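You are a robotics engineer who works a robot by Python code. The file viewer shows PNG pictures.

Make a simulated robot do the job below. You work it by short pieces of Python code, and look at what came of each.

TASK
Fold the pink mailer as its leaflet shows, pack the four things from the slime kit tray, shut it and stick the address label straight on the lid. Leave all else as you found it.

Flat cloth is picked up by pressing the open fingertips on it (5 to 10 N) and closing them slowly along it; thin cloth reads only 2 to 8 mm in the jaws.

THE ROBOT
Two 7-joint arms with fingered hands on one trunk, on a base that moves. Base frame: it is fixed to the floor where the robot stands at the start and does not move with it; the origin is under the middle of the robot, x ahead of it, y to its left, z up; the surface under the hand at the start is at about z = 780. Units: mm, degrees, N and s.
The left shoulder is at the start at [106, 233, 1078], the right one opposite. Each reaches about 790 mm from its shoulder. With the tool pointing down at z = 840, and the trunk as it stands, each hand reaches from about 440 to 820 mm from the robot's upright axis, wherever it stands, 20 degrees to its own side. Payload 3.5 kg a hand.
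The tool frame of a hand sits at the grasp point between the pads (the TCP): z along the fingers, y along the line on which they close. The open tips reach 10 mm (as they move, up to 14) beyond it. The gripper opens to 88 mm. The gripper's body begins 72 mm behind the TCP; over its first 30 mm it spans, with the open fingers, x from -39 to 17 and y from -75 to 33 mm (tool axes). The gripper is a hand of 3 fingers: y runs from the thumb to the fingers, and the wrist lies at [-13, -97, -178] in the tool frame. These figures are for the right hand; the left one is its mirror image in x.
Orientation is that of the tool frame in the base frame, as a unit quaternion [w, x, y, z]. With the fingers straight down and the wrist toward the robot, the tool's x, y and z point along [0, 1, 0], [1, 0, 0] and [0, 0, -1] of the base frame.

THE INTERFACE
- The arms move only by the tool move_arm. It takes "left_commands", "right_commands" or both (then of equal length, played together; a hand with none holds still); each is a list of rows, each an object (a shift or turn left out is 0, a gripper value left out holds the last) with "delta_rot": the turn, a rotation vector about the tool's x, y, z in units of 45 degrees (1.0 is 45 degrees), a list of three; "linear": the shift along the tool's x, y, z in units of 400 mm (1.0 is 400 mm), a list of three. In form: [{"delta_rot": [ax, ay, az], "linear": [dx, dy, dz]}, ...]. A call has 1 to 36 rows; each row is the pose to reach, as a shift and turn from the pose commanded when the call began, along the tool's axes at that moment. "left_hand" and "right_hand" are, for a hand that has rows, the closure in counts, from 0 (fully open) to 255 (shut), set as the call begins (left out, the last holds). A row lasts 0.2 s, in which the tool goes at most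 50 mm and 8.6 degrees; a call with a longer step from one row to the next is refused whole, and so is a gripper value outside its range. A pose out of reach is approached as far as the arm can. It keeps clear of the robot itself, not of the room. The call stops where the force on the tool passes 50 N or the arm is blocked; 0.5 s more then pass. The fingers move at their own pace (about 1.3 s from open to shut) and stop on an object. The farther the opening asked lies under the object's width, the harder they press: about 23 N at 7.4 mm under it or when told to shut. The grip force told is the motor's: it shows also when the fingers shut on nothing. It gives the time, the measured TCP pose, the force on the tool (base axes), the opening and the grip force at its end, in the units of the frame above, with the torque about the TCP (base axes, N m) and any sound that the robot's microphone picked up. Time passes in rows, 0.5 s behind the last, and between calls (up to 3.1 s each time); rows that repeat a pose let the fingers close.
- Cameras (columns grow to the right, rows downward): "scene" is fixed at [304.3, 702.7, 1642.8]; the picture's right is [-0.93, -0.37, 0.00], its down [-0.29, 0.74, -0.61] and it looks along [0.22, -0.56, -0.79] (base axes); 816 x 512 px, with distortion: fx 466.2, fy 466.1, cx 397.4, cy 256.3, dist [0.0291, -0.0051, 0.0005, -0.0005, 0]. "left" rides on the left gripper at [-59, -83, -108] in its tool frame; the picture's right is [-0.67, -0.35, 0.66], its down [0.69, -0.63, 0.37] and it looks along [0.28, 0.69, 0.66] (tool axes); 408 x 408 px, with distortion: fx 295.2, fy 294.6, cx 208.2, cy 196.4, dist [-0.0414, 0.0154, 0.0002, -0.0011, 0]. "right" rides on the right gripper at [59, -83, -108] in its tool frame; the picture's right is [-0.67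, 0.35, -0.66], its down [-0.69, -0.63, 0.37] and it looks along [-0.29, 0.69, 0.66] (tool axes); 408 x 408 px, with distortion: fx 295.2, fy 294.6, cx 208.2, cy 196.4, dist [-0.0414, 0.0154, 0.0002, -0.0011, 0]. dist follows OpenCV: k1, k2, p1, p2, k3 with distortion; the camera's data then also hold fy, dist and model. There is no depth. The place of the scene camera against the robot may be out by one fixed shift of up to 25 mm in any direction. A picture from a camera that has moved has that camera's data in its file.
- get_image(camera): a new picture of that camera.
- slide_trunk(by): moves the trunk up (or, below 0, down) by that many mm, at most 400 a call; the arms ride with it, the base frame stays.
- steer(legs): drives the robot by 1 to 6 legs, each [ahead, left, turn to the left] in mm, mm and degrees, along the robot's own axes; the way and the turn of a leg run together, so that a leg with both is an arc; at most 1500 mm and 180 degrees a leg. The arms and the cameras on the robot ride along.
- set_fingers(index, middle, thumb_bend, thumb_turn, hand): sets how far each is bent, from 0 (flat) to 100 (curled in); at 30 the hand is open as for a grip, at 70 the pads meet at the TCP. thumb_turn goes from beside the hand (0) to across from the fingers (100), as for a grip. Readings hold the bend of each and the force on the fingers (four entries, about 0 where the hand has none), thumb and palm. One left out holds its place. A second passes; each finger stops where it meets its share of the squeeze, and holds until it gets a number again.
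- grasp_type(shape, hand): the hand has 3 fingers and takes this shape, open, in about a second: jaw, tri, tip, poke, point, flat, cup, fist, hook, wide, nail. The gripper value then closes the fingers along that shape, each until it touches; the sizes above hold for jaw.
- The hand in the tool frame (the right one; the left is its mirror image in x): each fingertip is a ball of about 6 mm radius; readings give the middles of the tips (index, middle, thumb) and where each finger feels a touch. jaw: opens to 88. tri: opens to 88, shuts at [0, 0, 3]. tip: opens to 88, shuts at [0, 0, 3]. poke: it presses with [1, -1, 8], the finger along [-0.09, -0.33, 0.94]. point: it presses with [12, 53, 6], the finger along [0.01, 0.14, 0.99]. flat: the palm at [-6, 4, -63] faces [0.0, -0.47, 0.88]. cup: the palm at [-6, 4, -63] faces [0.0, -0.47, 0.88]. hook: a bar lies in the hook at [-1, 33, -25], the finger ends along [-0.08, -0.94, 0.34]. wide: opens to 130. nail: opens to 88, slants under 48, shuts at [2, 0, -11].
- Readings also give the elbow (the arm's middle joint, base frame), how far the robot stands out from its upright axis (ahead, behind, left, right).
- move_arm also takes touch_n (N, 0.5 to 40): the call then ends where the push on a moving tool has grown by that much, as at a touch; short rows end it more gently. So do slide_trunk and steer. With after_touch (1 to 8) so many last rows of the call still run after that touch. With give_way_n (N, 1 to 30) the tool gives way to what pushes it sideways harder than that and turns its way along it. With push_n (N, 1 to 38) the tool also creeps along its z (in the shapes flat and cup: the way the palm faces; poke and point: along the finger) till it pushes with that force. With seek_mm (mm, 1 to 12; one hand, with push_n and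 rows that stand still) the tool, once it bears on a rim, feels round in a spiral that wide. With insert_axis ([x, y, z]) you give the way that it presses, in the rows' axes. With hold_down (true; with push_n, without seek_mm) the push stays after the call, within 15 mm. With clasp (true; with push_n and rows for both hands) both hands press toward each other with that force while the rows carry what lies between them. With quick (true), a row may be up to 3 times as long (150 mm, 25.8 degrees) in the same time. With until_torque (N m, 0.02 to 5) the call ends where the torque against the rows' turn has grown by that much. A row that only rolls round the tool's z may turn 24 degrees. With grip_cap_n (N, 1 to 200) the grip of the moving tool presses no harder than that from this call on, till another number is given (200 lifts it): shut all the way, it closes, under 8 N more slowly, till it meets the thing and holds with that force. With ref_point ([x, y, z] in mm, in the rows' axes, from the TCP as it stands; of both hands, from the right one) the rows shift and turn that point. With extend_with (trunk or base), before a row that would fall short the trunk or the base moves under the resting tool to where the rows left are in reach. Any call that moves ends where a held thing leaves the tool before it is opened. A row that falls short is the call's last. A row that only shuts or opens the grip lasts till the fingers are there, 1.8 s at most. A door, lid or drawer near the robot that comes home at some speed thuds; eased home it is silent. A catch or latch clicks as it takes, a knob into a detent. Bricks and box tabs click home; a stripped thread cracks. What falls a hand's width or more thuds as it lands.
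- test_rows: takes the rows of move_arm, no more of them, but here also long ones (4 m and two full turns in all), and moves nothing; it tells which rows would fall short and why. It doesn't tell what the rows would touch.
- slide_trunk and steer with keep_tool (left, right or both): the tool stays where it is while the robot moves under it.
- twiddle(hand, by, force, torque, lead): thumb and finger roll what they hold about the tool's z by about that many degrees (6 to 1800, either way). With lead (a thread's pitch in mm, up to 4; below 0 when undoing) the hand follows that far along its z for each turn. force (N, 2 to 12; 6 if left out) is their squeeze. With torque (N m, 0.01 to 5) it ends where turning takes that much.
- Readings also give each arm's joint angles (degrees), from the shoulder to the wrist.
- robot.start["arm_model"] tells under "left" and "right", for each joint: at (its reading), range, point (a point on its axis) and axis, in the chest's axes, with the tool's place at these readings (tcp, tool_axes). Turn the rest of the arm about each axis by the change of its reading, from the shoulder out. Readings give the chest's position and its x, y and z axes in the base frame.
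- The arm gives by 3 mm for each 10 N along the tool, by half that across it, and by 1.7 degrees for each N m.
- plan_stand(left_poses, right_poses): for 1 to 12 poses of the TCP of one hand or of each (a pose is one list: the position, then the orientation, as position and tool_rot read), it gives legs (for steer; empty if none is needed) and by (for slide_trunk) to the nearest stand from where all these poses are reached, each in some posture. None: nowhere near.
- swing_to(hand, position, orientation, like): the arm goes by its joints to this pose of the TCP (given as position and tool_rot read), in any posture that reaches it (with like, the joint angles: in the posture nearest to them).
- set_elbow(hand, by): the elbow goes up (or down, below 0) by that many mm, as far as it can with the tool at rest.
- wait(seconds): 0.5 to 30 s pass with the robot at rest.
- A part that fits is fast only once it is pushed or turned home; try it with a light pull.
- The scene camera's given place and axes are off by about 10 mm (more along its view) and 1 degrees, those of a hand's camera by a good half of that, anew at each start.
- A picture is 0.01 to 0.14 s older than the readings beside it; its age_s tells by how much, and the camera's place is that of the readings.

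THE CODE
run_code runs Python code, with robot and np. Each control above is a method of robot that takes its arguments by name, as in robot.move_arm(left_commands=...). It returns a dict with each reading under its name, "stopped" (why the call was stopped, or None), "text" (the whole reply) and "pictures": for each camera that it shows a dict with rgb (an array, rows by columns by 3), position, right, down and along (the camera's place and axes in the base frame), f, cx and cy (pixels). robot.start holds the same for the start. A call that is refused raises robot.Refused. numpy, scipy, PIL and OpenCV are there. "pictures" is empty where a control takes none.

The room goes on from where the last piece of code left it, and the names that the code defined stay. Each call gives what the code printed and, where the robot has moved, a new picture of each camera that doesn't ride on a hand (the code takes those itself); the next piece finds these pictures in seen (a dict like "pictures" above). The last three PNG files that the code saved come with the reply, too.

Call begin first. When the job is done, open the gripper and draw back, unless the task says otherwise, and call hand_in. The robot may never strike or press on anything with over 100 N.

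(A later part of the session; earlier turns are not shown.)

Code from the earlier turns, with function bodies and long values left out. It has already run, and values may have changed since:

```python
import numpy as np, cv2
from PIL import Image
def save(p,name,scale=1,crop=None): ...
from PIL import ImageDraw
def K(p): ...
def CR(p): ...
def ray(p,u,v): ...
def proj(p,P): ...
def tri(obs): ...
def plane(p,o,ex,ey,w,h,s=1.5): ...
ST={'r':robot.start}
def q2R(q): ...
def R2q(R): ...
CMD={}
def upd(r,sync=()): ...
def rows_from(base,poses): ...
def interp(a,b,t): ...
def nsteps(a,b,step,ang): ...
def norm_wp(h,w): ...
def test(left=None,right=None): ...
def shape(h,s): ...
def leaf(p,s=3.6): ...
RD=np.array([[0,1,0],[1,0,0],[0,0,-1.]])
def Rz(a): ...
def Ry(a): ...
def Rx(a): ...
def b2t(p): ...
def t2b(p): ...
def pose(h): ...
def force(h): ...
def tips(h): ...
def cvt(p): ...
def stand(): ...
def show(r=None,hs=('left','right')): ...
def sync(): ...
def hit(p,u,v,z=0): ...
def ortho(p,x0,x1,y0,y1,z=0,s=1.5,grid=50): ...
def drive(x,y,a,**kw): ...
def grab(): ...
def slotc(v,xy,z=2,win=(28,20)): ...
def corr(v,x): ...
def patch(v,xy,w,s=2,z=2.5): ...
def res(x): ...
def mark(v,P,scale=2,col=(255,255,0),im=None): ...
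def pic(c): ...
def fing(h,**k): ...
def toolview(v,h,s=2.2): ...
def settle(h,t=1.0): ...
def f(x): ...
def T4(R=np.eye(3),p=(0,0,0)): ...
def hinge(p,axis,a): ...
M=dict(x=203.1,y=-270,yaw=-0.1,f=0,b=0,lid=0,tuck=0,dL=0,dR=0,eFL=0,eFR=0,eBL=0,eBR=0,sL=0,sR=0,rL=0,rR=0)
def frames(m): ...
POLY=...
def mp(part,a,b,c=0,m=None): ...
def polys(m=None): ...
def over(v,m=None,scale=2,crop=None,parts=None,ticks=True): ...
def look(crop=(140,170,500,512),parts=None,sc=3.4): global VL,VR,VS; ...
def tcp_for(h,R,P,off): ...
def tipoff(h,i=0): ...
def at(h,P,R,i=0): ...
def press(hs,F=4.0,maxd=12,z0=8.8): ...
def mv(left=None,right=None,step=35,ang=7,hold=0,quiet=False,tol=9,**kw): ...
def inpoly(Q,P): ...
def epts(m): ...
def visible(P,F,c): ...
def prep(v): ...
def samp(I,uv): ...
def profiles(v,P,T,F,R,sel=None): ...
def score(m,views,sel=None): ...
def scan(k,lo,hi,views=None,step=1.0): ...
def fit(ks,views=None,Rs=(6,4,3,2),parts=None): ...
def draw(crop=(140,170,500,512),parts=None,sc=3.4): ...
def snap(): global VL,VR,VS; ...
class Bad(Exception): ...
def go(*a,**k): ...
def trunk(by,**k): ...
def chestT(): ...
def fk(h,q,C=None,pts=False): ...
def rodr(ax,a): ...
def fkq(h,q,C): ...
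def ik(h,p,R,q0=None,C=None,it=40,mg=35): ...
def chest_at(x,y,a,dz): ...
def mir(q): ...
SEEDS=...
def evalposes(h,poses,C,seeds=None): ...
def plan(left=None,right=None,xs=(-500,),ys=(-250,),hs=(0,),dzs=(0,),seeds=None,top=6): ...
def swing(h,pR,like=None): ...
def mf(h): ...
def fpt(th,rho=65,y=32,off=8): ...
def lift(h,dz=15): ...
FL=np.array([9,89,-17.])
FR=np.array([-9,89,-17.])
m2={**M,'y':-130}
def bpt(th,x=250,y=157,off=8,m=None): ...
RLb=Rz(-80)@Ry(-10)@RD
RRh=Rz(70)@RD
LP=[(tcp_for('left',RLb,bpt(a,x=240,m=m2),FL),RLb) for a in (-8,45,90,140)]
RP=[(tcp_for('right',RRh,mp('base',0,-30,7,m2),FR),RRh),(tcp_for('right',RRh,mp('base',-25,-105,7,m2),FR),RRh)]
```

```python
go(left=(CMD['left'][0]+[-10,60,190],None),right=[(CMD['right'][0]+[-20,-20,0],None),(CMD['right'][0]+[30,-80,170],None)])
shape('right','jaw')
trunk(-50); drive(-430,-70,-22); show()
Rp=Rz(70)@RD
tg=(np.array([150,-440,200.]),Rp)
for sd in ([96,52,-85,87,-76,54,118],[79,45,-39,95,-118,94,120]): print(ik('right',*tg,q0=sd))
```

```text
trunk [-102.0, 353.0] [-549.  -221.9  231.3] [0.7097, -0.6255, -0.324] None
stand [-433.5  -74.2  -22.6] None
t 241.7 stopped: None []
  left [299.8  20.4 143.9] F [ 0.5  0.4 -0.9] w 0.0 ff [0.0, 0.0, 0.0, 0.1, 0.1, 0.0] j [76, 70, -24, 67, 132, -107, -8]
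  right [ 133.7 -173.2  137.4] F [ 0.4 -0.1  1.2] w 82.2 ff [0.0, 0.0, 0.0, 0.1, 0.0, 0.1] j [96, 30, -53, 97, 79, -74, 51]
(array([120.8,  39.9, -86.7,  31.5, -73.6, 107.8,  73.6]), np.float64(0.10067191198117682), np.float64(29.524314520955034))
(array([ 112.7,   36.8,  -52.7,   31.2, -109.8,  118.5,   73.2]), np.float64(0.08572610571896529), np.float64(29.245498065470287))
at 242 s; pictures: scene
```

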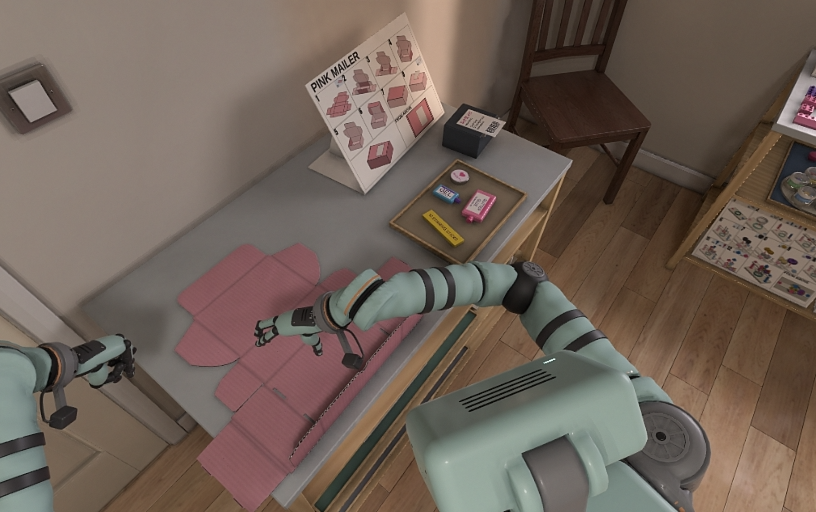

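```python
go(right=([80,-330,260],None))
Rp=Rz(30)@RD
pe=mp('base',90,-200)
for R_ in (Rz(10)@RD,Rz(30)@RD,Rz(60)@RD):
  for sd in ([96,52,-85,87,-76,54,118],[79,45,-39,95,-118,94,120]): print(ik('right',pe+[0,0,8],R_,q0=sd))
tg=(np.array([80,-380,260.]),Rp)
q,e,m=ik('right',*tg,q0=[79,45,-39,95,-118,94,120]); print(q,e,m)
swing('right',tg,q)
shape('right','poke'); settle('right',1.5)
test(right=[at('right',pe+[0,0,40],Rp),at('right',pe+[0,0,5],Rp),at('right',pe+[0,115,5],Rp)])
```

```text
(array([  84.8,   37.1,  -47. ,   65.6, -137.9,   73.5,  167.3]), np.float64(0.12872051405827883), np.float64(4.687581179320148))
(array([  81.6,   33.6,  -38.4,   65.5, -146. ,   78.8,  162.6]), np.float64(0.14699578991105977), np.float64(9.355948434971566))
(array([103.4,  42.6, -87. ,  55.7, -78.5,  52. , 140. ]), np.float64(0.2718943046622994), np.float64(31.988884298619325))
(array([  84.6,   32.6,  -37.9,   55. , -129.6,   79.1,  133.1]), np.float64(0.036769707094550144), np.float64(34.35385314357458))
(array([104.2,  22.3, -85.1,  10.4, -68.6,  89.2,  73.7]), np.float64(3.185094607441168), np.float64(8.370152495307766))
(array([ 101.5,   20.9,  -48.8,   10. , -106.7,   93.2,   73.6]), np.float64(3.5460289222214487), np.float64(7.957836059194463))
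[  99.9   48.3  -31.4   87.8 -133.5  113.7  148.7] 0.03186531876378857 23.32539805976691
t 250.1 stopped: None []
  right [  79.4 -379.7  258.6] F [-0.3 -0.2  0.1] w 82.2 ff [0.0, 0.0, 0.1, 0.1, 0.0, 0.0] j [100, 49, -32, 89, -133, 113, 150]
right poke [71.0, 93.0, 100.0, 100.0] [[2.3, 1.1, 3.0], [-7.8, -2.7, -39.3], [5.6, -1.9, -34.7]] 0.5
every row is in reach
right fingertips at the last pose, as now bent (base frame): [[608.0, 279.0, 788.0], [607.0, 268.0, 830.0], [604.0, 281.0, 826.0]]
at 253 s; pictures: scene
```

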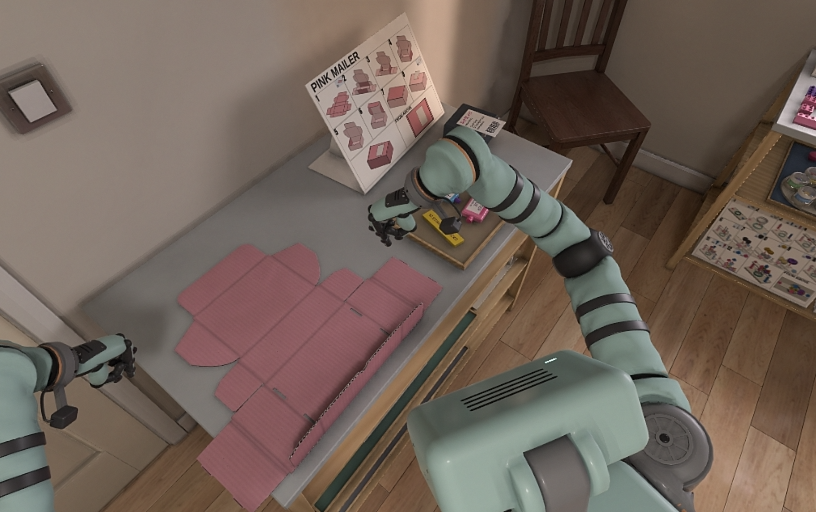

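```python
go(right=at('right',pe+[0,0,40],Rp)); go(right=at('right',pe+[0,0,10],Rp),step=10,hold=1)
press(['right'],F=1.8,z0=6.5)
go(right=(CMD['right'][0]+[0,56,0],None),step=6,hold=1); print(tips('right')[0],force('right'))
M['y']=tips('right')[0][1]+193; snap(); scan('yaw',-10,10,step=.5); fit('x y yaw',Rs=(10,6,4,2)); draw()
```

```text
press right [ 197.6 -437.7    6.1] [ 196.5 -437.1    5.9] [-0.1  1.7  1.9]
[ 197.9 -379.5    5.9] [-0.6 -1.3  3.7]
scan yaw [(1.5, 216.4)]
fit {'x': (101.1, 0.1), 'y': (-190.1, 0.2), 'yaw': (2.3, 0.0)} n 1054 med 0.3
at 263 s; pictures: scene, a.png, b.png
```

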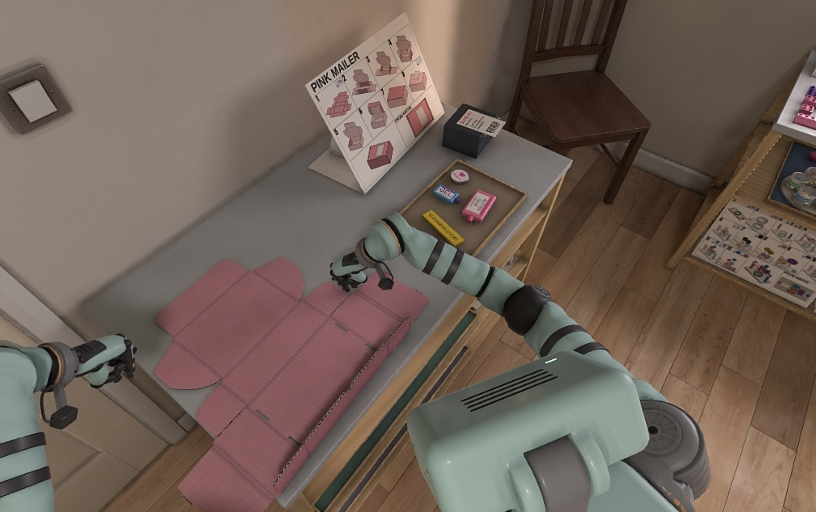

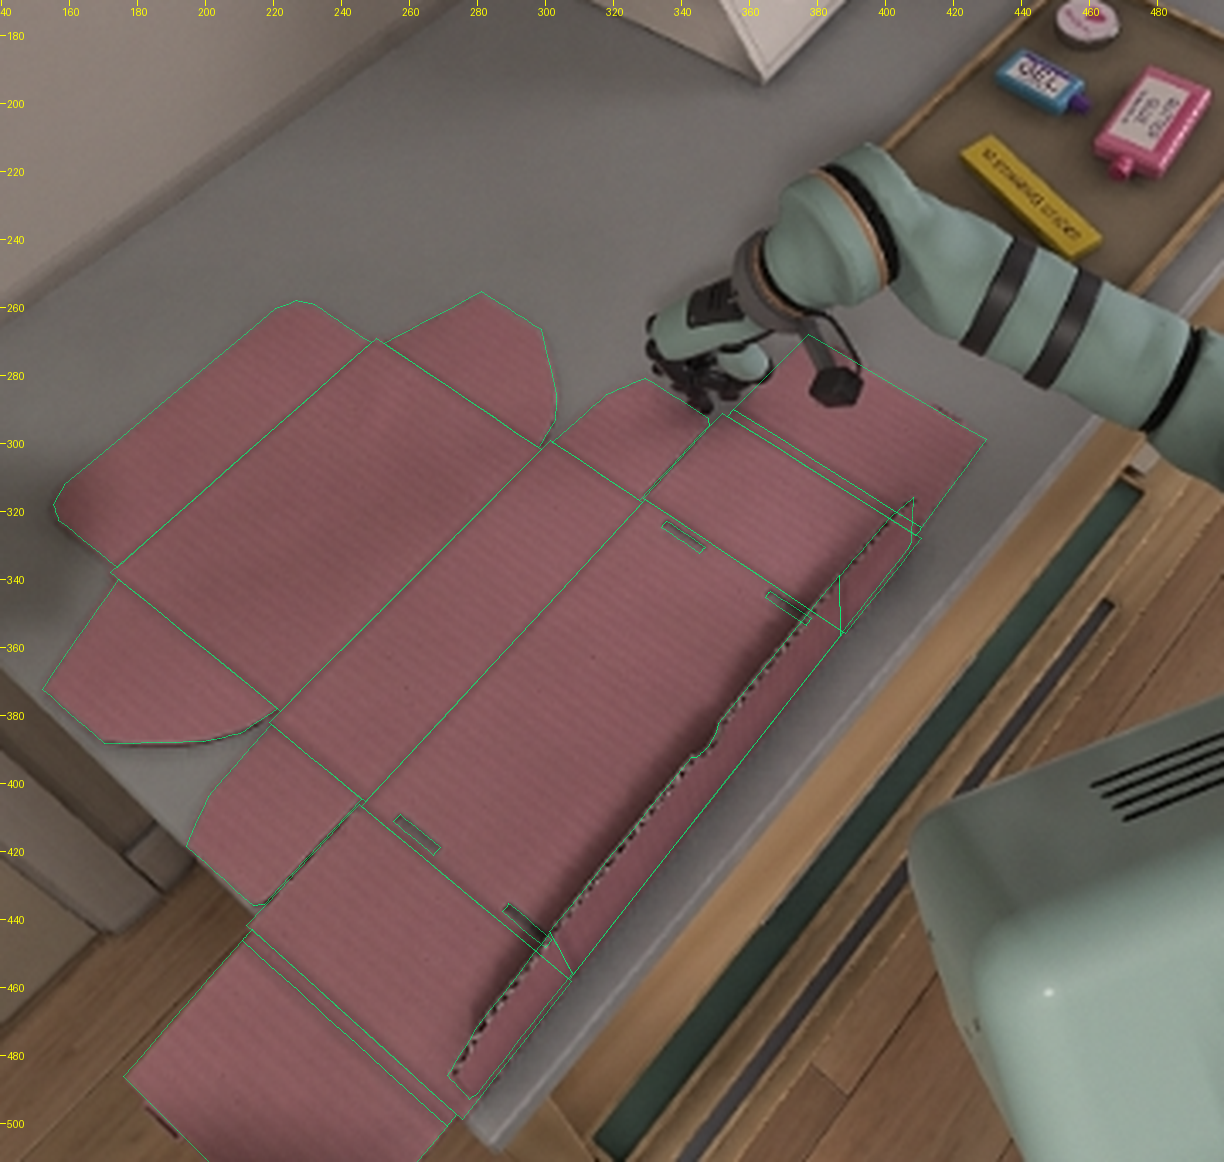

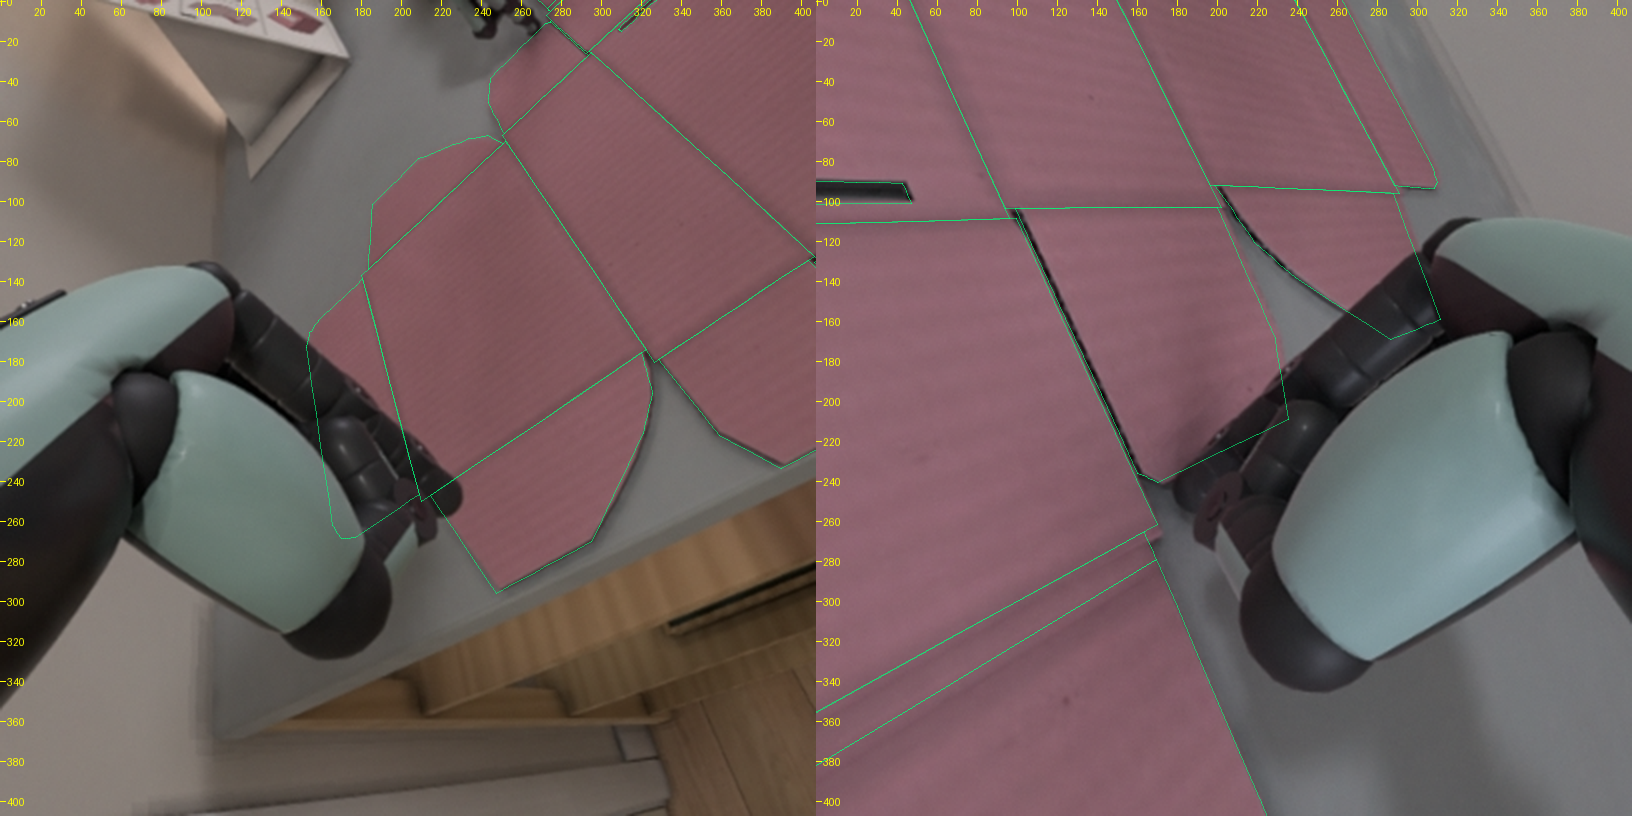

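```python
go(right=(CMD['right'][0]+[0,50,0.4],None),step=6,hold=1); print(tips('right')[0],force('right'))
M['y']+=48; 
go(right=[(CMD['right'][0]+[2,-5,4],None),(CMD['right'][0]+[-20,-5,130],None)],left=(CMD['left'][0]+[0,110,0],None))
for h in CMD: shape(h,'jaw')
robot.wait(seconds=.5)
for h in CMD: shape(h,'flat')
settle('left',1.5);settle('right',.5)
snap(); scan('yaw',-10,15,step=.5); fit('x y yaw',Rs=(10,6,4,2)); draw(crop=(100,190,460,512))
print(mp('dL',250,177.7))
```

```text
[ 199.  -330.     4.4] [-0.2 -0.1  1.4]
left flat [0.0, 0.0, 70.0, 0.0] [[-8.1, 80.9, -21.2], [9.0, 89.3, -16.2], [-33.2, 46.7, -39.6]] 0.1
right flat [0.0, 1.0, 70.0, 0.0] [[10.1, 80.4, -21.1], [-8.4, 86.2, -13.3], [34.3, 47.0, -39.3]] 0.0
scan yaw [(3.5, 281.0), (-9.5, -37.0)]
fit {'x': (98.1, 0.1), 'y': (-142.1, 0.2), 'yaw': (3.7, 0.0)} n 1072 med 0.32
[336.1  51.4   1.8]
at 275 s; pictures: scene, a.png, b.png
```

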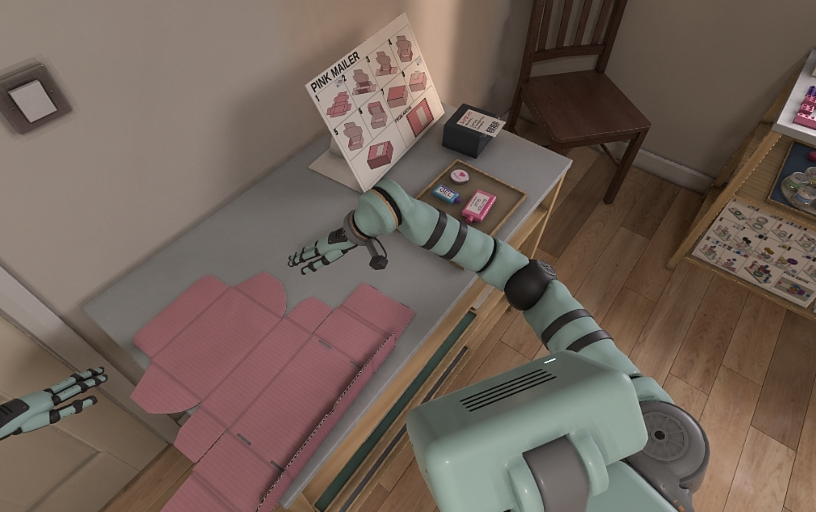

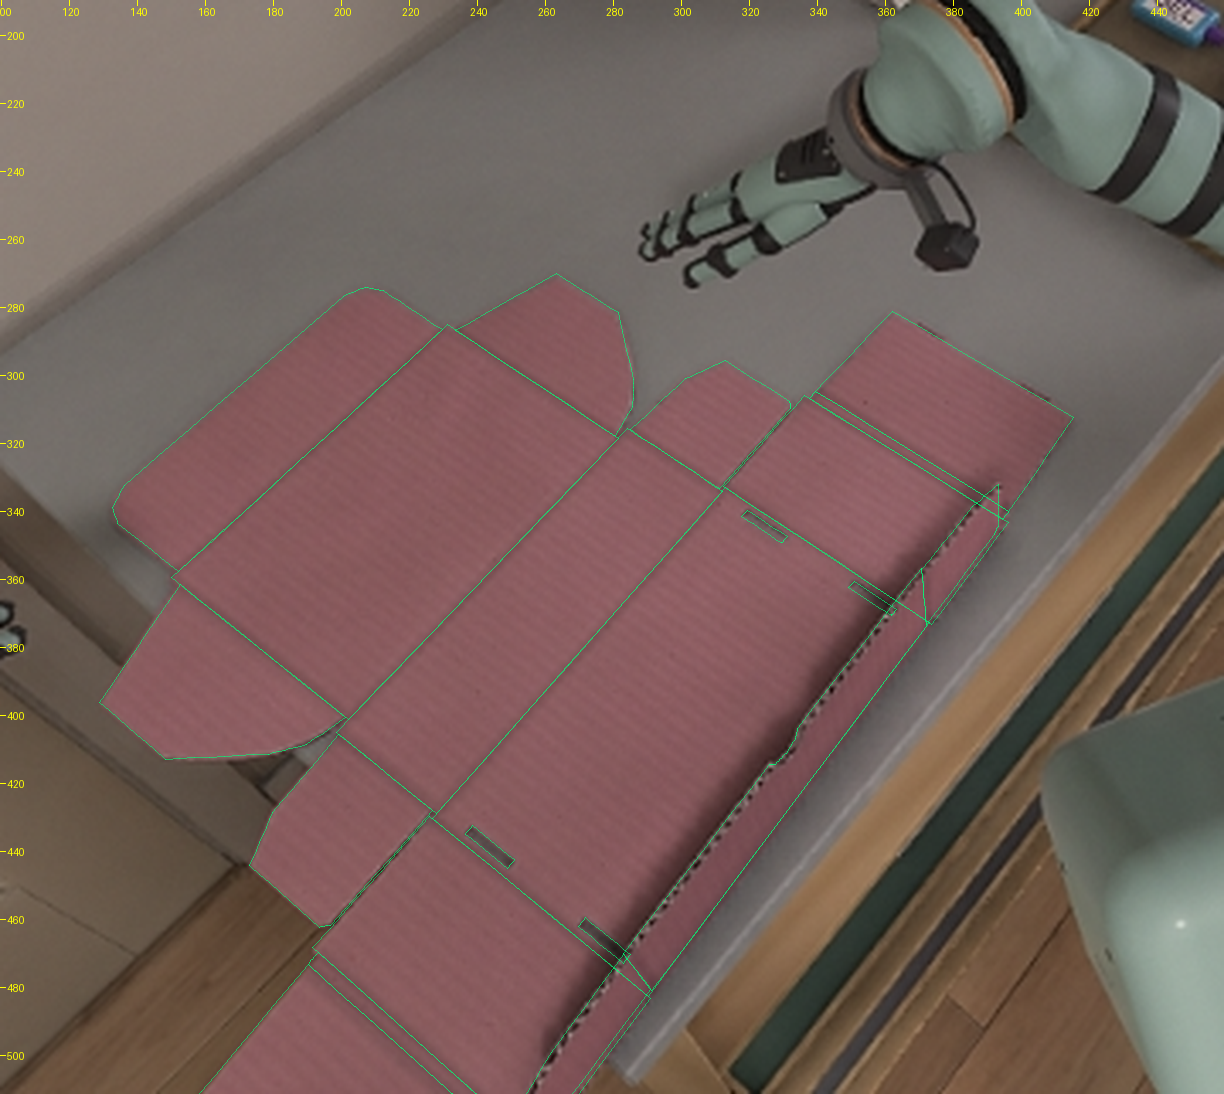

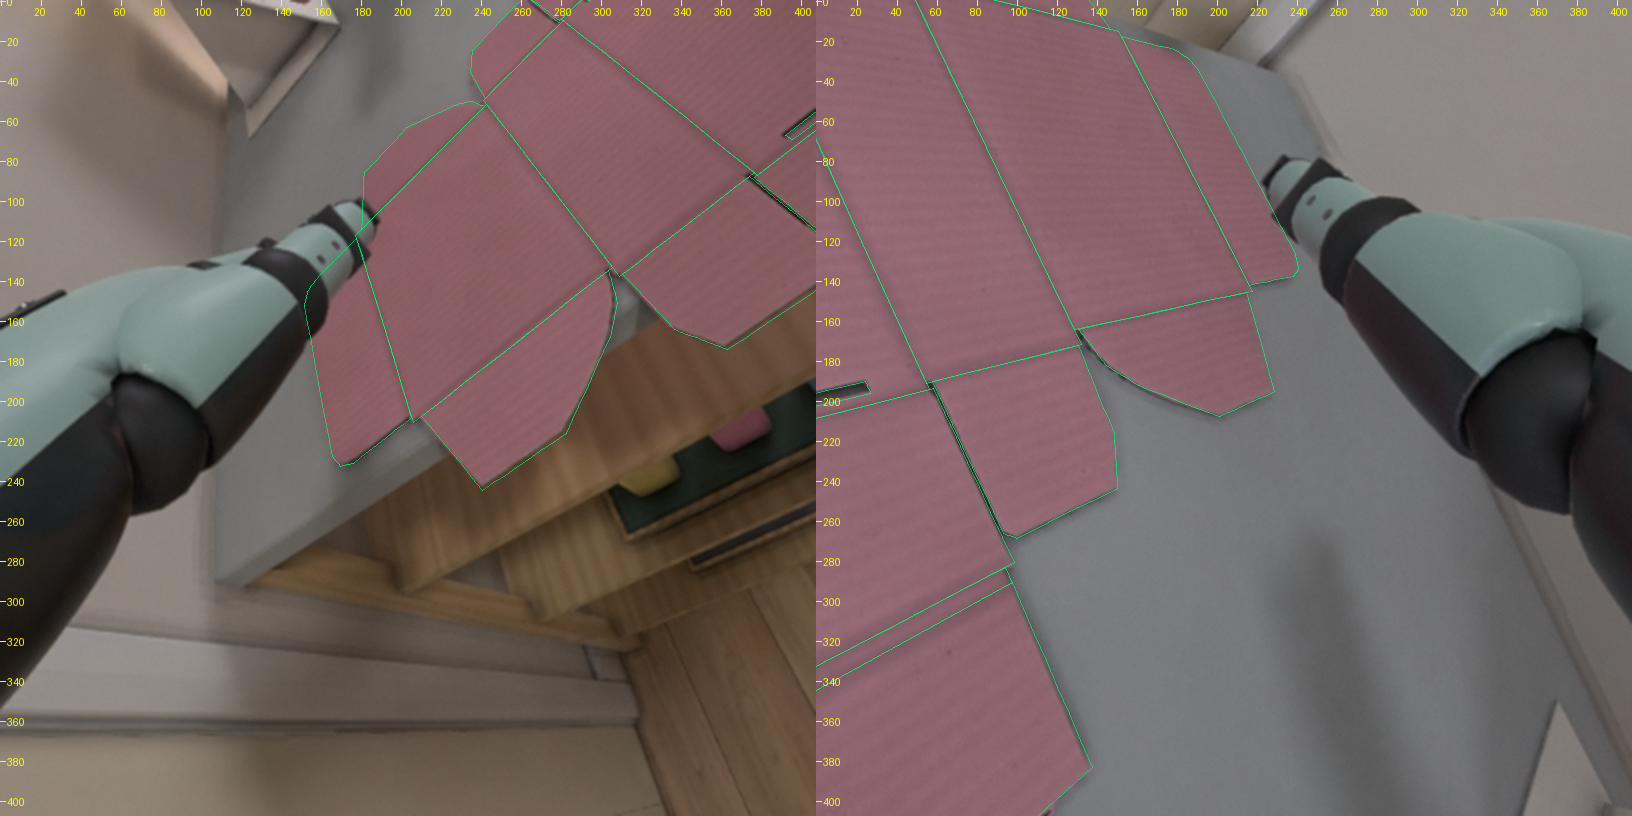

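```python
def chain(pts,r0,r1=None,d=7):
    out=[];pts=np.array(pts,float); r1=r0 if r1 is None else r1
    for a,b in zip(pts[:-1],pts[1:]):
        for t in np.linspace(0,1,max(2,int(np.linalg.norm(b-a)/d)+1)): out.append(np.r_[a+(b-a)*t,r0+(r1-r0)*t])
    return out
def handsph(shp,w=88):
    S={'palm':chain([(-12,26,-68),(-14,-40,-100)],11)+chain([(7,26,-68),(4,-40,-100)],11),
       'flange':[np.r_[-13+25*np.cos(a),-58+25*np.sin(a)*.84,-120-25*np.sin(a)*.54,15] for a in np.arange(0,6.28,.52)],
       'wrist':[np.r_[-13,-78,-150,36],np.r_[-13,-97,-178,48]],
       'cam':[np.r_[63,-90,-117,22]]+chain([(15,-70,-125),(55,-88,-120)],9)}
    I0,M0=(8,28,-62),(-10,28,-62)
    if shp=='flat':
        S['idx']=chain([I0,(9,80,-19)],7.5,6.5);S['mid']=chain([M0,(-9,89,-16)],7.5,6.5);S['thumb']=chain([(18,-15,-82),(28,15,-64)],14,10)+chain([(28,15,-64),(34,47,-39),(37,58,-30)],8)
    elif shp=='poke':
        S['idx']=chain([I0,(5,18,-28),(2,1,2.5)],8,6.5);S['mid']=chain([M0,(-9,24,-26),(-8,2,-28),(-8,-3,-39)],8);S['thumb']=chain([(5,-15,-74),(4,-35,-48)],15,10)+chain([(4,-35,-48),(5,-10,-21),(5,-2,-34)],8)
    elif shp=='point':
        S['idx']=chain([I0,(11,53,0)],8,6.5);S['mid']=chain([M0,(-9,18,-26),(-8,-3,-30),(-8,-6,-47)],8);S['thumb']=chain([(5,-10,-74),(10,-8,-40)],15,10)+chain([(10,-8,-40),(15,14,-20),(15,32,-20)],8)
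    else:
        y=w/2+6; k=(y-6)/44
        S['idx']=chain([I0,(6,26+20*k,-28),(5,y,2)],8,6.5);S['mid']=chain([M0,(-9,26+20*k,-28),(-9,y,3)],8,6.5);S['thumb']=chain([(5,-15,-74),(2,-14-24*k,-42)],15,10)+chain([(2,-14-24*k,-42),(0,-y,2)],8,6.5)
    return {k:np.array(v) for k,v in S.items()}
def worldsph(h,pR,shp,w=88,q=None,C=None):
    p_,R_=pR; out={}
    for k,v in handsph(shp,w).items():
        c=v[:,:3]*([-1,1,1] if h=='left' else 1); out[k]=np.c_[p_+c@R_.T,v[:,3]]
    if q is not None:
        _,_,O,X=fkq(h,np.array(q,float),chestT() if C is None else C); out['fore']=np.array(chain([O[5],O[4],O[3]],44,d=25))
    return out
def pdist(Q,poly):
    P=np.array(poly,float); d=np.full(len(Q),1e9)
    for i in range(len(P)):
        a,b=P[i-1],P[i]; t=np.clip((Q[:,:2]-a)@(b-a)/((b-a)@(b-a)),0,1); d=np.minimum(d,np.linalg.norm(Q[:,:2]-a-t[:,None]*(b-a),axis=1))
    d[inpoly(Q,P)]=0; return np.hypot(d,Q[:,2])
def clear(W,m=None,lim=8,table=True):
    F=frames(m or M); out=[]
    for k,S_ in W.items():
        for n,poly in POLY.items():
            Ti=np.linalg.inv(F[n]); Q=S_[:,:3]@Ti[:3,:3].T+Ti[:3,3]; d=(pdist(Q,poly)-S_[:,3]-1).min()
            if d<lim: out.append((k,n,int(round(d))))
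        if table:
            D=np.c_[np.maximum(0,-S_[:,0]),np.maximum(0,S_[:,1]-5),np.maximum(0,S_[:,2])]; d=min((np.linalg.norm(D,axis=1)-S_[:,3]).min(),(615-S_[:,0]-S_[:,3]).min())
            if d<lim: out.append((k,'table',int(round(d))))
    return out
def hh(A,B):
    return min(((np.linalg.norm(a[:,None,:3]-b[None,:,:3],axis=2)-a[:,None,3]-b[None,:,3]).min().round(),k,j) for k,a in A.items() for j,b in B.items())
def cur(h,shp,w=88): return worldsph(h,pose(h),shp,w,ST['r'][h+'_joint angles'])
def drawsph(v,Ws,scale=2,crop=None):
    im=Image.fromarray(over(v,scale=scale,crop=crop,parts=[])); d=ImageDraw.Draw(im,'RGBA'); crop=crop or (0,0)
    for W in Ws:
        for S_ in W.values():
            for (u,w_),s_ in zip((proj(v,S_[:,:3])+.5-crop[:2])*scale,S_):
                r_=s_[3]*v['f']/np.linalg.norm(s_[:3]-v['position'])*scale; d.ellipse([u-r_,w_-r_,u+r_,w_+r_],outline=(255,255,0,110))
    return np.array(im)
save(drawsph(VS,[cur('right','flat')],4,(260,150,580,380)),'a.png')
yw=M['yaw']; RLb=Rz(-85+yw)@Ry(-10)@RD; RRh=Rz(75+yw)@RD
H1=(tcp_for('right',RRh,mp('base',-5,-35,7),FR),RRh); H2=(tcp_for('right',RRh,mp('base',-25,-100,7),FR),RRh)
q1=ik('right',*H1); q2=ik('right',*H2); print(q1,q2)
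ql=None
for a in (-8,20,45,70,90,110,132):
    m={**M,'b':max(a,0)}; pl=(tcp_for('left',RLb,bpt(a,x=245,y=150),FL),RLb); ql,e,mg=ik('left',*pl,q0=ql)
    print(a,round(e),round(mg),ql[3].round(),'L',clear(worldsph('left',pl,'flat',q=ql),m),'H1',clear(worldsph('right',H1,'flat',q=q1[0]),m)[4:],'H2',[c for c in clear(worldsph('right',H2,'flat',q=q2[0]),m) if c[0] not in('idx','mid')])
print(clear(worldsph('right',H1,'flat',q=q1[0])))
```

```text
(array([  77.2,   30.8,  -44.3,   85.2, -121.2,   93.3,  109.5]), np.float64(0.01361017691130295), np.float64(42.791939992063135)) (array([  73.7,   39.4,  -41.4,   87.5, -117.3,   95.9,  102.3]), np.float64(0.13813334534663238), np.float64(46.737027382292055))
-8 0 34 48.0 L [] H1 [('thumb', 'f', 6), ('thumb', 'eFR', 5)] H2 [('palm', 'eFR', 5), ('thumb', 'f', -7), ('thumb', 'eFR', -13)]
20 0 33 58.0 L [('idx', 'dL', -6), ('mid', 'dL', -6)] H1 [('thumb', 'f', 6), ('thumb', 'eFR', 5)] H2 [('palm', 'eFR', 5), ('thumb', 'f', -7), ('thumb', 'eFR', -13)]
45 0 31 73.0 L [('idx', 'dL', -2), ('mid', 'dL', -8)] H1 [('thumb', 'f', 6), ('thumb', 'eFR', 5)] H2 [('palm', 'eFR', 5), ('thumb', 'f', -7), ('thumb', 'eFR', -13)]
70 0 25 91.0 L [('idx', 'dL', 2), ('mid', 'dL', -6)] H1 [('thumb', 'f', 6), ('thumb', 'eFR', 5)] H2 [('palm', 'eFR', 5), ('thumb', 'f', -7), ('thumb', 'eFR', -13)]
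90 0 22 105.0 L [('idx', 'dL', 3), ('mid', 'dL', -2)] H1 [('thumb', 'f', 6), ('thumb', 'eFR', 5)] H2 [('palm', 'eFR', 5), ('thumb', 'f', -7), ('thumb', 'eFR', -13)]
110 0 22 118.0 L [('idx', 'dL', -1), ('mid', 'dL', 0)] H1 [('thumb', 'f', 6), ('thumb', 'eFR', 5)] H2 [('palm', 'eFR', 5), ('thumb', 'f', -7), ('thumb', 'eFR', -13)]
132 0 13 131.0 L [('idx', 'dL', -7), ('mid', 'dL', 0)] H1 [('mid', 'base', -1), ('mid', 'table', 1), ('thumb', 'f', 6), ('thumb', 'eFR', 5), ('fore', 'dR', -2)] H2 [('palm', 'eFR', 5), ('thumb', 'f', -7), ('thumb', 'eFR', -13)]
[('idx', 'base', 2), ('idx', 'table', 4), ('mid', 'base', -1), ('mid', 'table', 1), ('thumb', 'f', 6), ('thumb', 'eFR', 5)]
at 275 s; pictures: a.png
```

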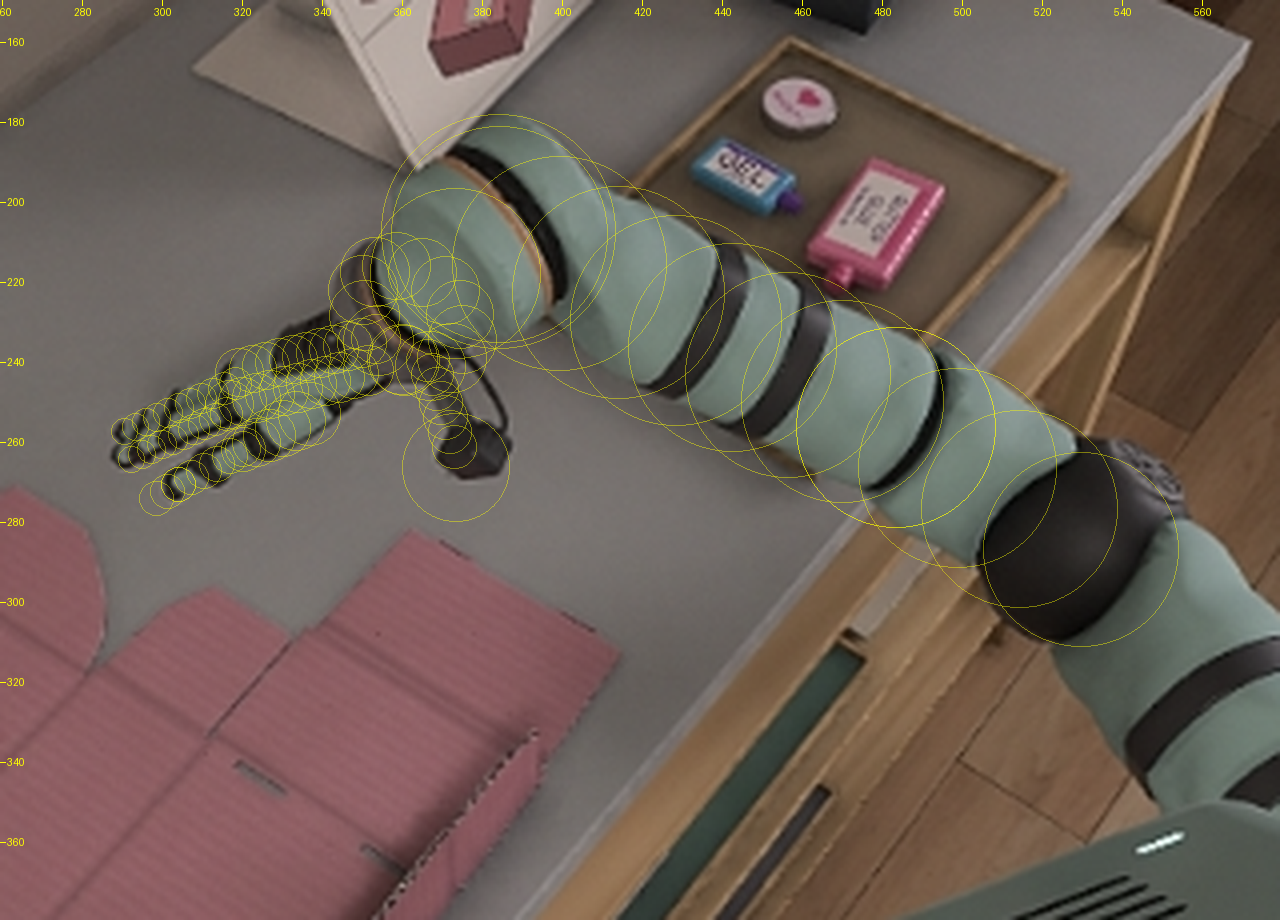

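```python
for yaw_,pt,x_,y_ in ((85,0,0,-40),(85,0,0,-55),(85,-8,0,-45),(88,-8,5,-45),(80,-8,10,-50)):
    R_=Rz(yaw_+yw)@Ry(pt)@RD; H=(tcp_for('right',R_,mp('base',x_,y_,7),FR),R_); q,e,mg=ik('right',*H)
    W=worldsph('right',H,'flat',q=q); W={k:v for k,v in W.items() if k not in('idx','mid')}
    print(yaw_,pt,x_,y_,round(e),round(mg),[clear(W,{**M,'b':a,'lid':l},lim=16) for a,l in ((120,10),(134,10))])
```

```text
85 0 0 -40 0 48 [[('palm', 'dR', 8), ('flange', 'dR', -15), ('wrist', 'dR', -7), ('thumb', 'base', 11), ('thumb', 'table', 14), ('fore', 'dR', 9)], [('palm', 'b', 13), ('palm', 'lid', -1), ('palm', 'dR', -12), ('flange', 'dR', -4), ('cam', 'dR', 12), ('thumb', 'base', 11), ('thumb', 'dR', 7), ('thumb', 'table', 14)]]
85 0 0 -55 0 49 [[('palm', 'dR', 13), ('flange', 'dR', -13), ('wrist', 'dR', 8), ('thumb', 'base', 11), ('thumb', 'table', 14)], [('palm', 'b', 14), ('palm', 'lid', 5), ('palm', 'dR', -10), ('palm', 'eBR', 15), ('flange', 'dR', 6), ('thumb', 'base', 11), ('thumb', 'dR', 7), ('thumb', 'table', 14)]]
85 -8 0 -45 0 51 [[('flange', 'dR', 0), ('wrist', 'dR', 14), ('thumb', 'base', 7), ('thumb', 'table', 9)], [('palm', 'b', 15), ('palm', 'lid', 10), ('palm', 'dR', 1), ('flange', 'dR', -1), ('thumb', 'base', 7), ('thumb', 'table', 9)]]
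88 -8 5 -45 0 49 [[('flange', 'dR', 0), ('wrist', 'dR', 15), ('thumb', 'base', 7), ('thumb', 'table', 9)], [('palm', 'b', 7), ('palm', 'lid', 6), ('palm', 'dR', -2), ('palm', 'eBR', 7), ('flange', 'dR', 5), ('thumb', 'base', 7), ('thumb', 'dR', 13), ('thumb', 'table', 9)]]
80 -8 10 -50 0 51 [[('flange', 'dR', 3), ('thumb', 'base', 7), ('thumb', 'table', 9)], [('palm', 'b', 11), ('palm', 'lid', 10), ('palm', 'dR', 2), ('palm', 'eBR', 12), ('flange', 'dR', 0), ('thumb', 'base', 7), ('thumb', 'table', 9)]]
at 275 s; pictures: none, as the robot has not moved
```

```python
RRh=Rz(82+yw)@Ry(-8)@RD; H=tcp_for('right',RRh,mp('base',2,-60,7),FR)
go(right=[(H+[0,0,110],RRh),(H+[0,0,8],RRh)],step=25,hold=1); print(tips('right'))
press(['right'],F=14,maxd=30); print(ST['r']['right_finger forces'],ST['r']['right_fingertips'],pose('right')[0]-CMD['right'][0])
def LB(a,x=245,y=152,off=8): return (tcp_for('left',RLb,bpt(a,x=x,y=y,off=off),FL),RLb)
go(left=[(LB(-7)[0]+[0,60,60],RLb),(LB(-7)[0]+[0,60,0],RLb)])
go(left=LB(-7),step=15)
for a0,a1 in ((-7,15),(15,45)):
    go(left=[LB(a) for a in np.linspace(a0,a1,10)[1:]],hold=3); print(a1,tips('left')[1],mf('left'),ST['r']['left_finger forces'],mf('right'))
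snap(); M.update(b=35,lid=10,dL=12); scan('b',15,50); scan('lid',-5,25); scan('dL',-5,35); fit('x y yaw b lid dL'); draw(crop=(100,190,460,512))
```

```text
[[  84.2 -207.2   20.9]
 [ 103.  -201.6   13.9]
 [  57.8 -241.2   34.3]]
press right [  88.6 -286.7  -33.4] [  82.8 -209.1    7.4] [ 0.5  0.3 10.5]
[1.3, 9.6, 0.0, 0.1, 0.1, 0.0] [[10.1, 80.4, -21.1], [-9.2, 90.7, -18.2], [34.3, 47.0, -39.3]] [-0.7  1.4  6.5]
15 [328.4  26.6  36.4] [-0.1  1.1 -1.3] [1.8, 0.0, 0.0, 0.1, 0.0, 0.0] [ 0.1  1.3 12.7]
45 [288.8  23.3 115.9] [ 0.1 -0.   0.1] [0.1, 0.1, 0.0, 0.1, 0.1, 0.0] [ 0.4  0.7 12.4]
scan b [(15.0, 7.3), (50.0, -2.4)]
scan lid [(-4.0, -47.5), (2.0, -55.9), (10.0, -61.1)]
scan dL [(-1.0, -3.0), (14.0, -3.6), (30.0, -6.9)]
fit {'x': (98.1, 0.1), 'y': (-142.7, 0.2), 'yaw': (3.7, 0.0), 'b': (2.6, 0.4), 'lid': (16.9, 0.7), 'dL': (8.8, 1.1)} n 942 med 0.32
at 299 s; pictures: scene, a.png, b.png
```

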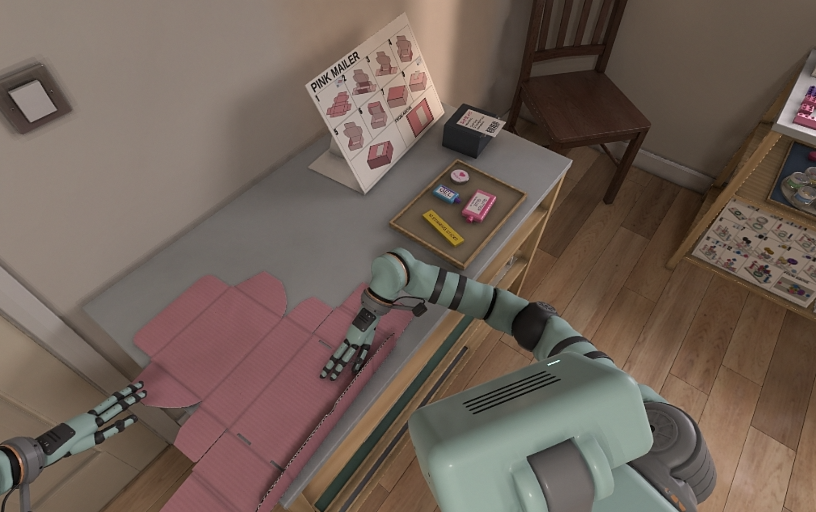

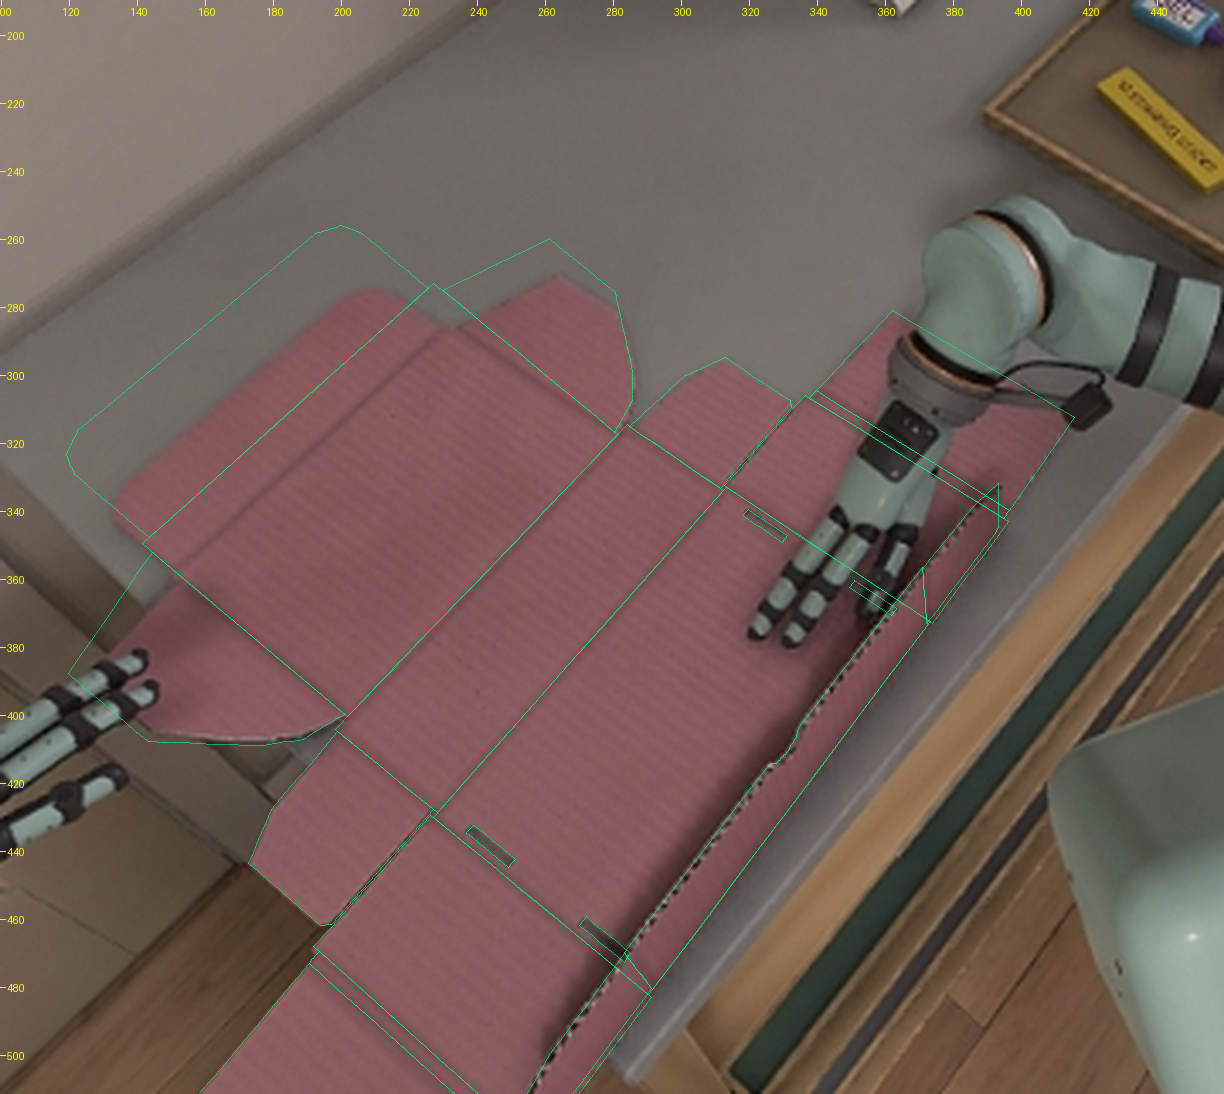

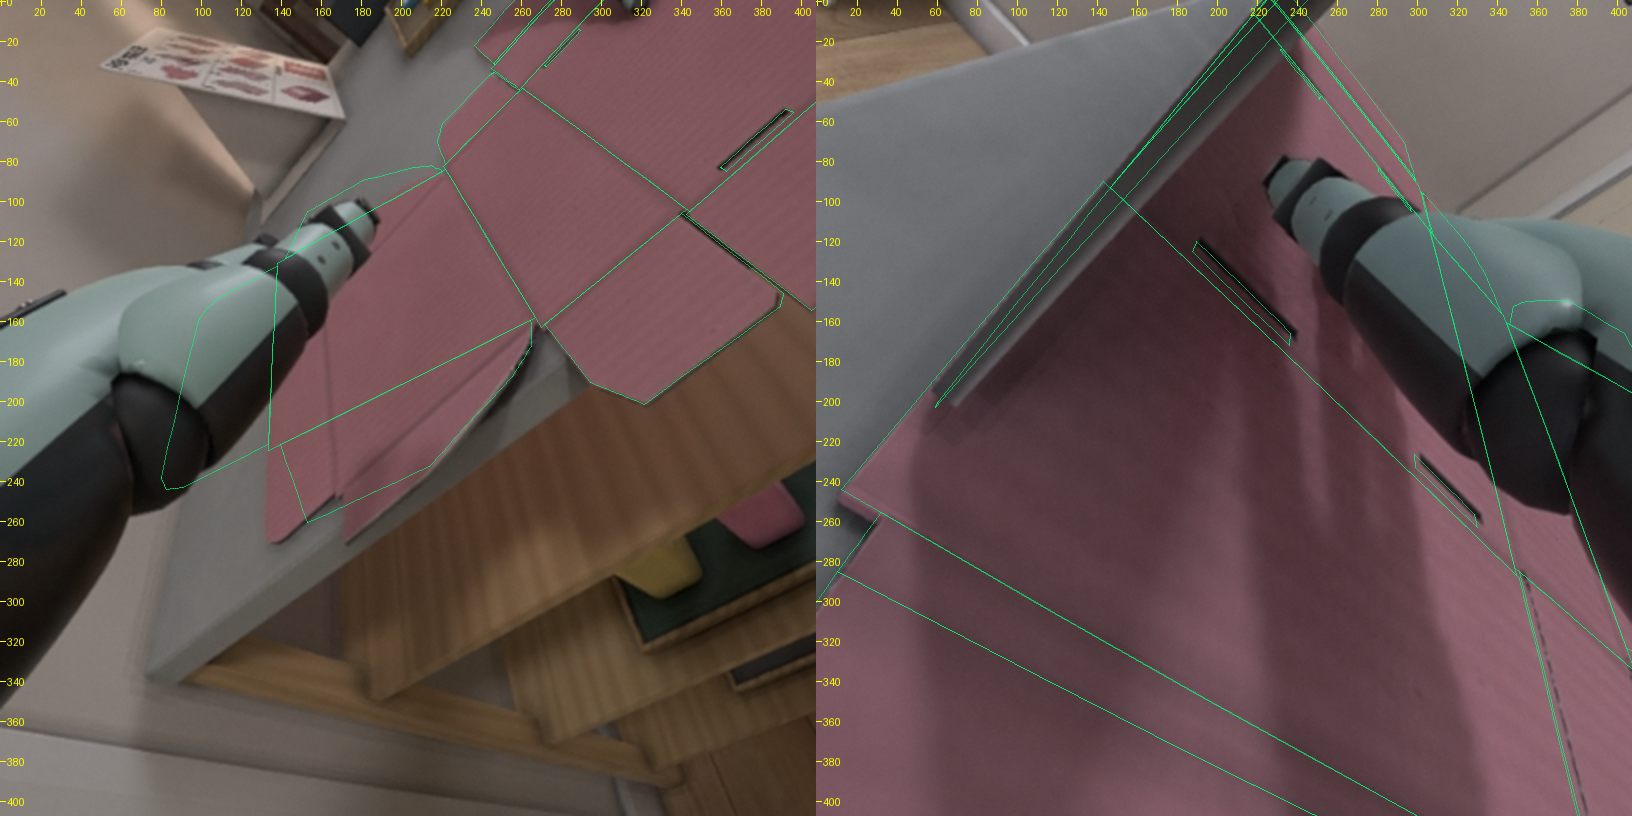

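```python
M.update(b=0,lid=0); scan('dL',0,60); fit('x y yaw dL')
go(left=(CMD['left'][0]+[20,90,0],None))
fing('left',thumb_bend=100,thumb_turn=100); settle('left',2.5)
_hs=handsph
def handsph(shp,w=88):
    if shp=='two':
        S=_hs('flat'); S['thumb']=_hs('poke')['thumb']; return S
    return _hs(shp,w)
snap(); fit('x y yaw dL'); draw(crop=(100,190,460,512))
```

```text
scan dL [(24.0, 11.4), (41.0, 4.6)]
fit {'x': (98.3, 0.1), 'y': (-143.0, 0.2), 'yaw': (3.7, 0.0), 'dL': (23.4, 0.4)} n 1150 med 0.31
left bend [0.0, 0.0, 100.0, 3.0] tips [[-10.1, 80.5, -20.9], [8.9, 89.4, -17.9], [-35.0, 36.7, -40.0]] ff [0.0, 0.1, 0.0, 0.0, 0.0, 0.1] None
left fingers [0.0, 0.0, 98.0, 7.0] [[-10.1, 80.5, -20.9], [8.9, 89.4, -17.9], [-31.3, 35.1, -40.8]] 39.2
fit {'x': (98.2, 0.1), 'y': (-142.9, 0.2), 'yaw': (3.7, 0.0), 'dL': (23.8, 0.4)} n 1090 med 0.34
at 303 s; pictures: scene, a.png, b.png
```

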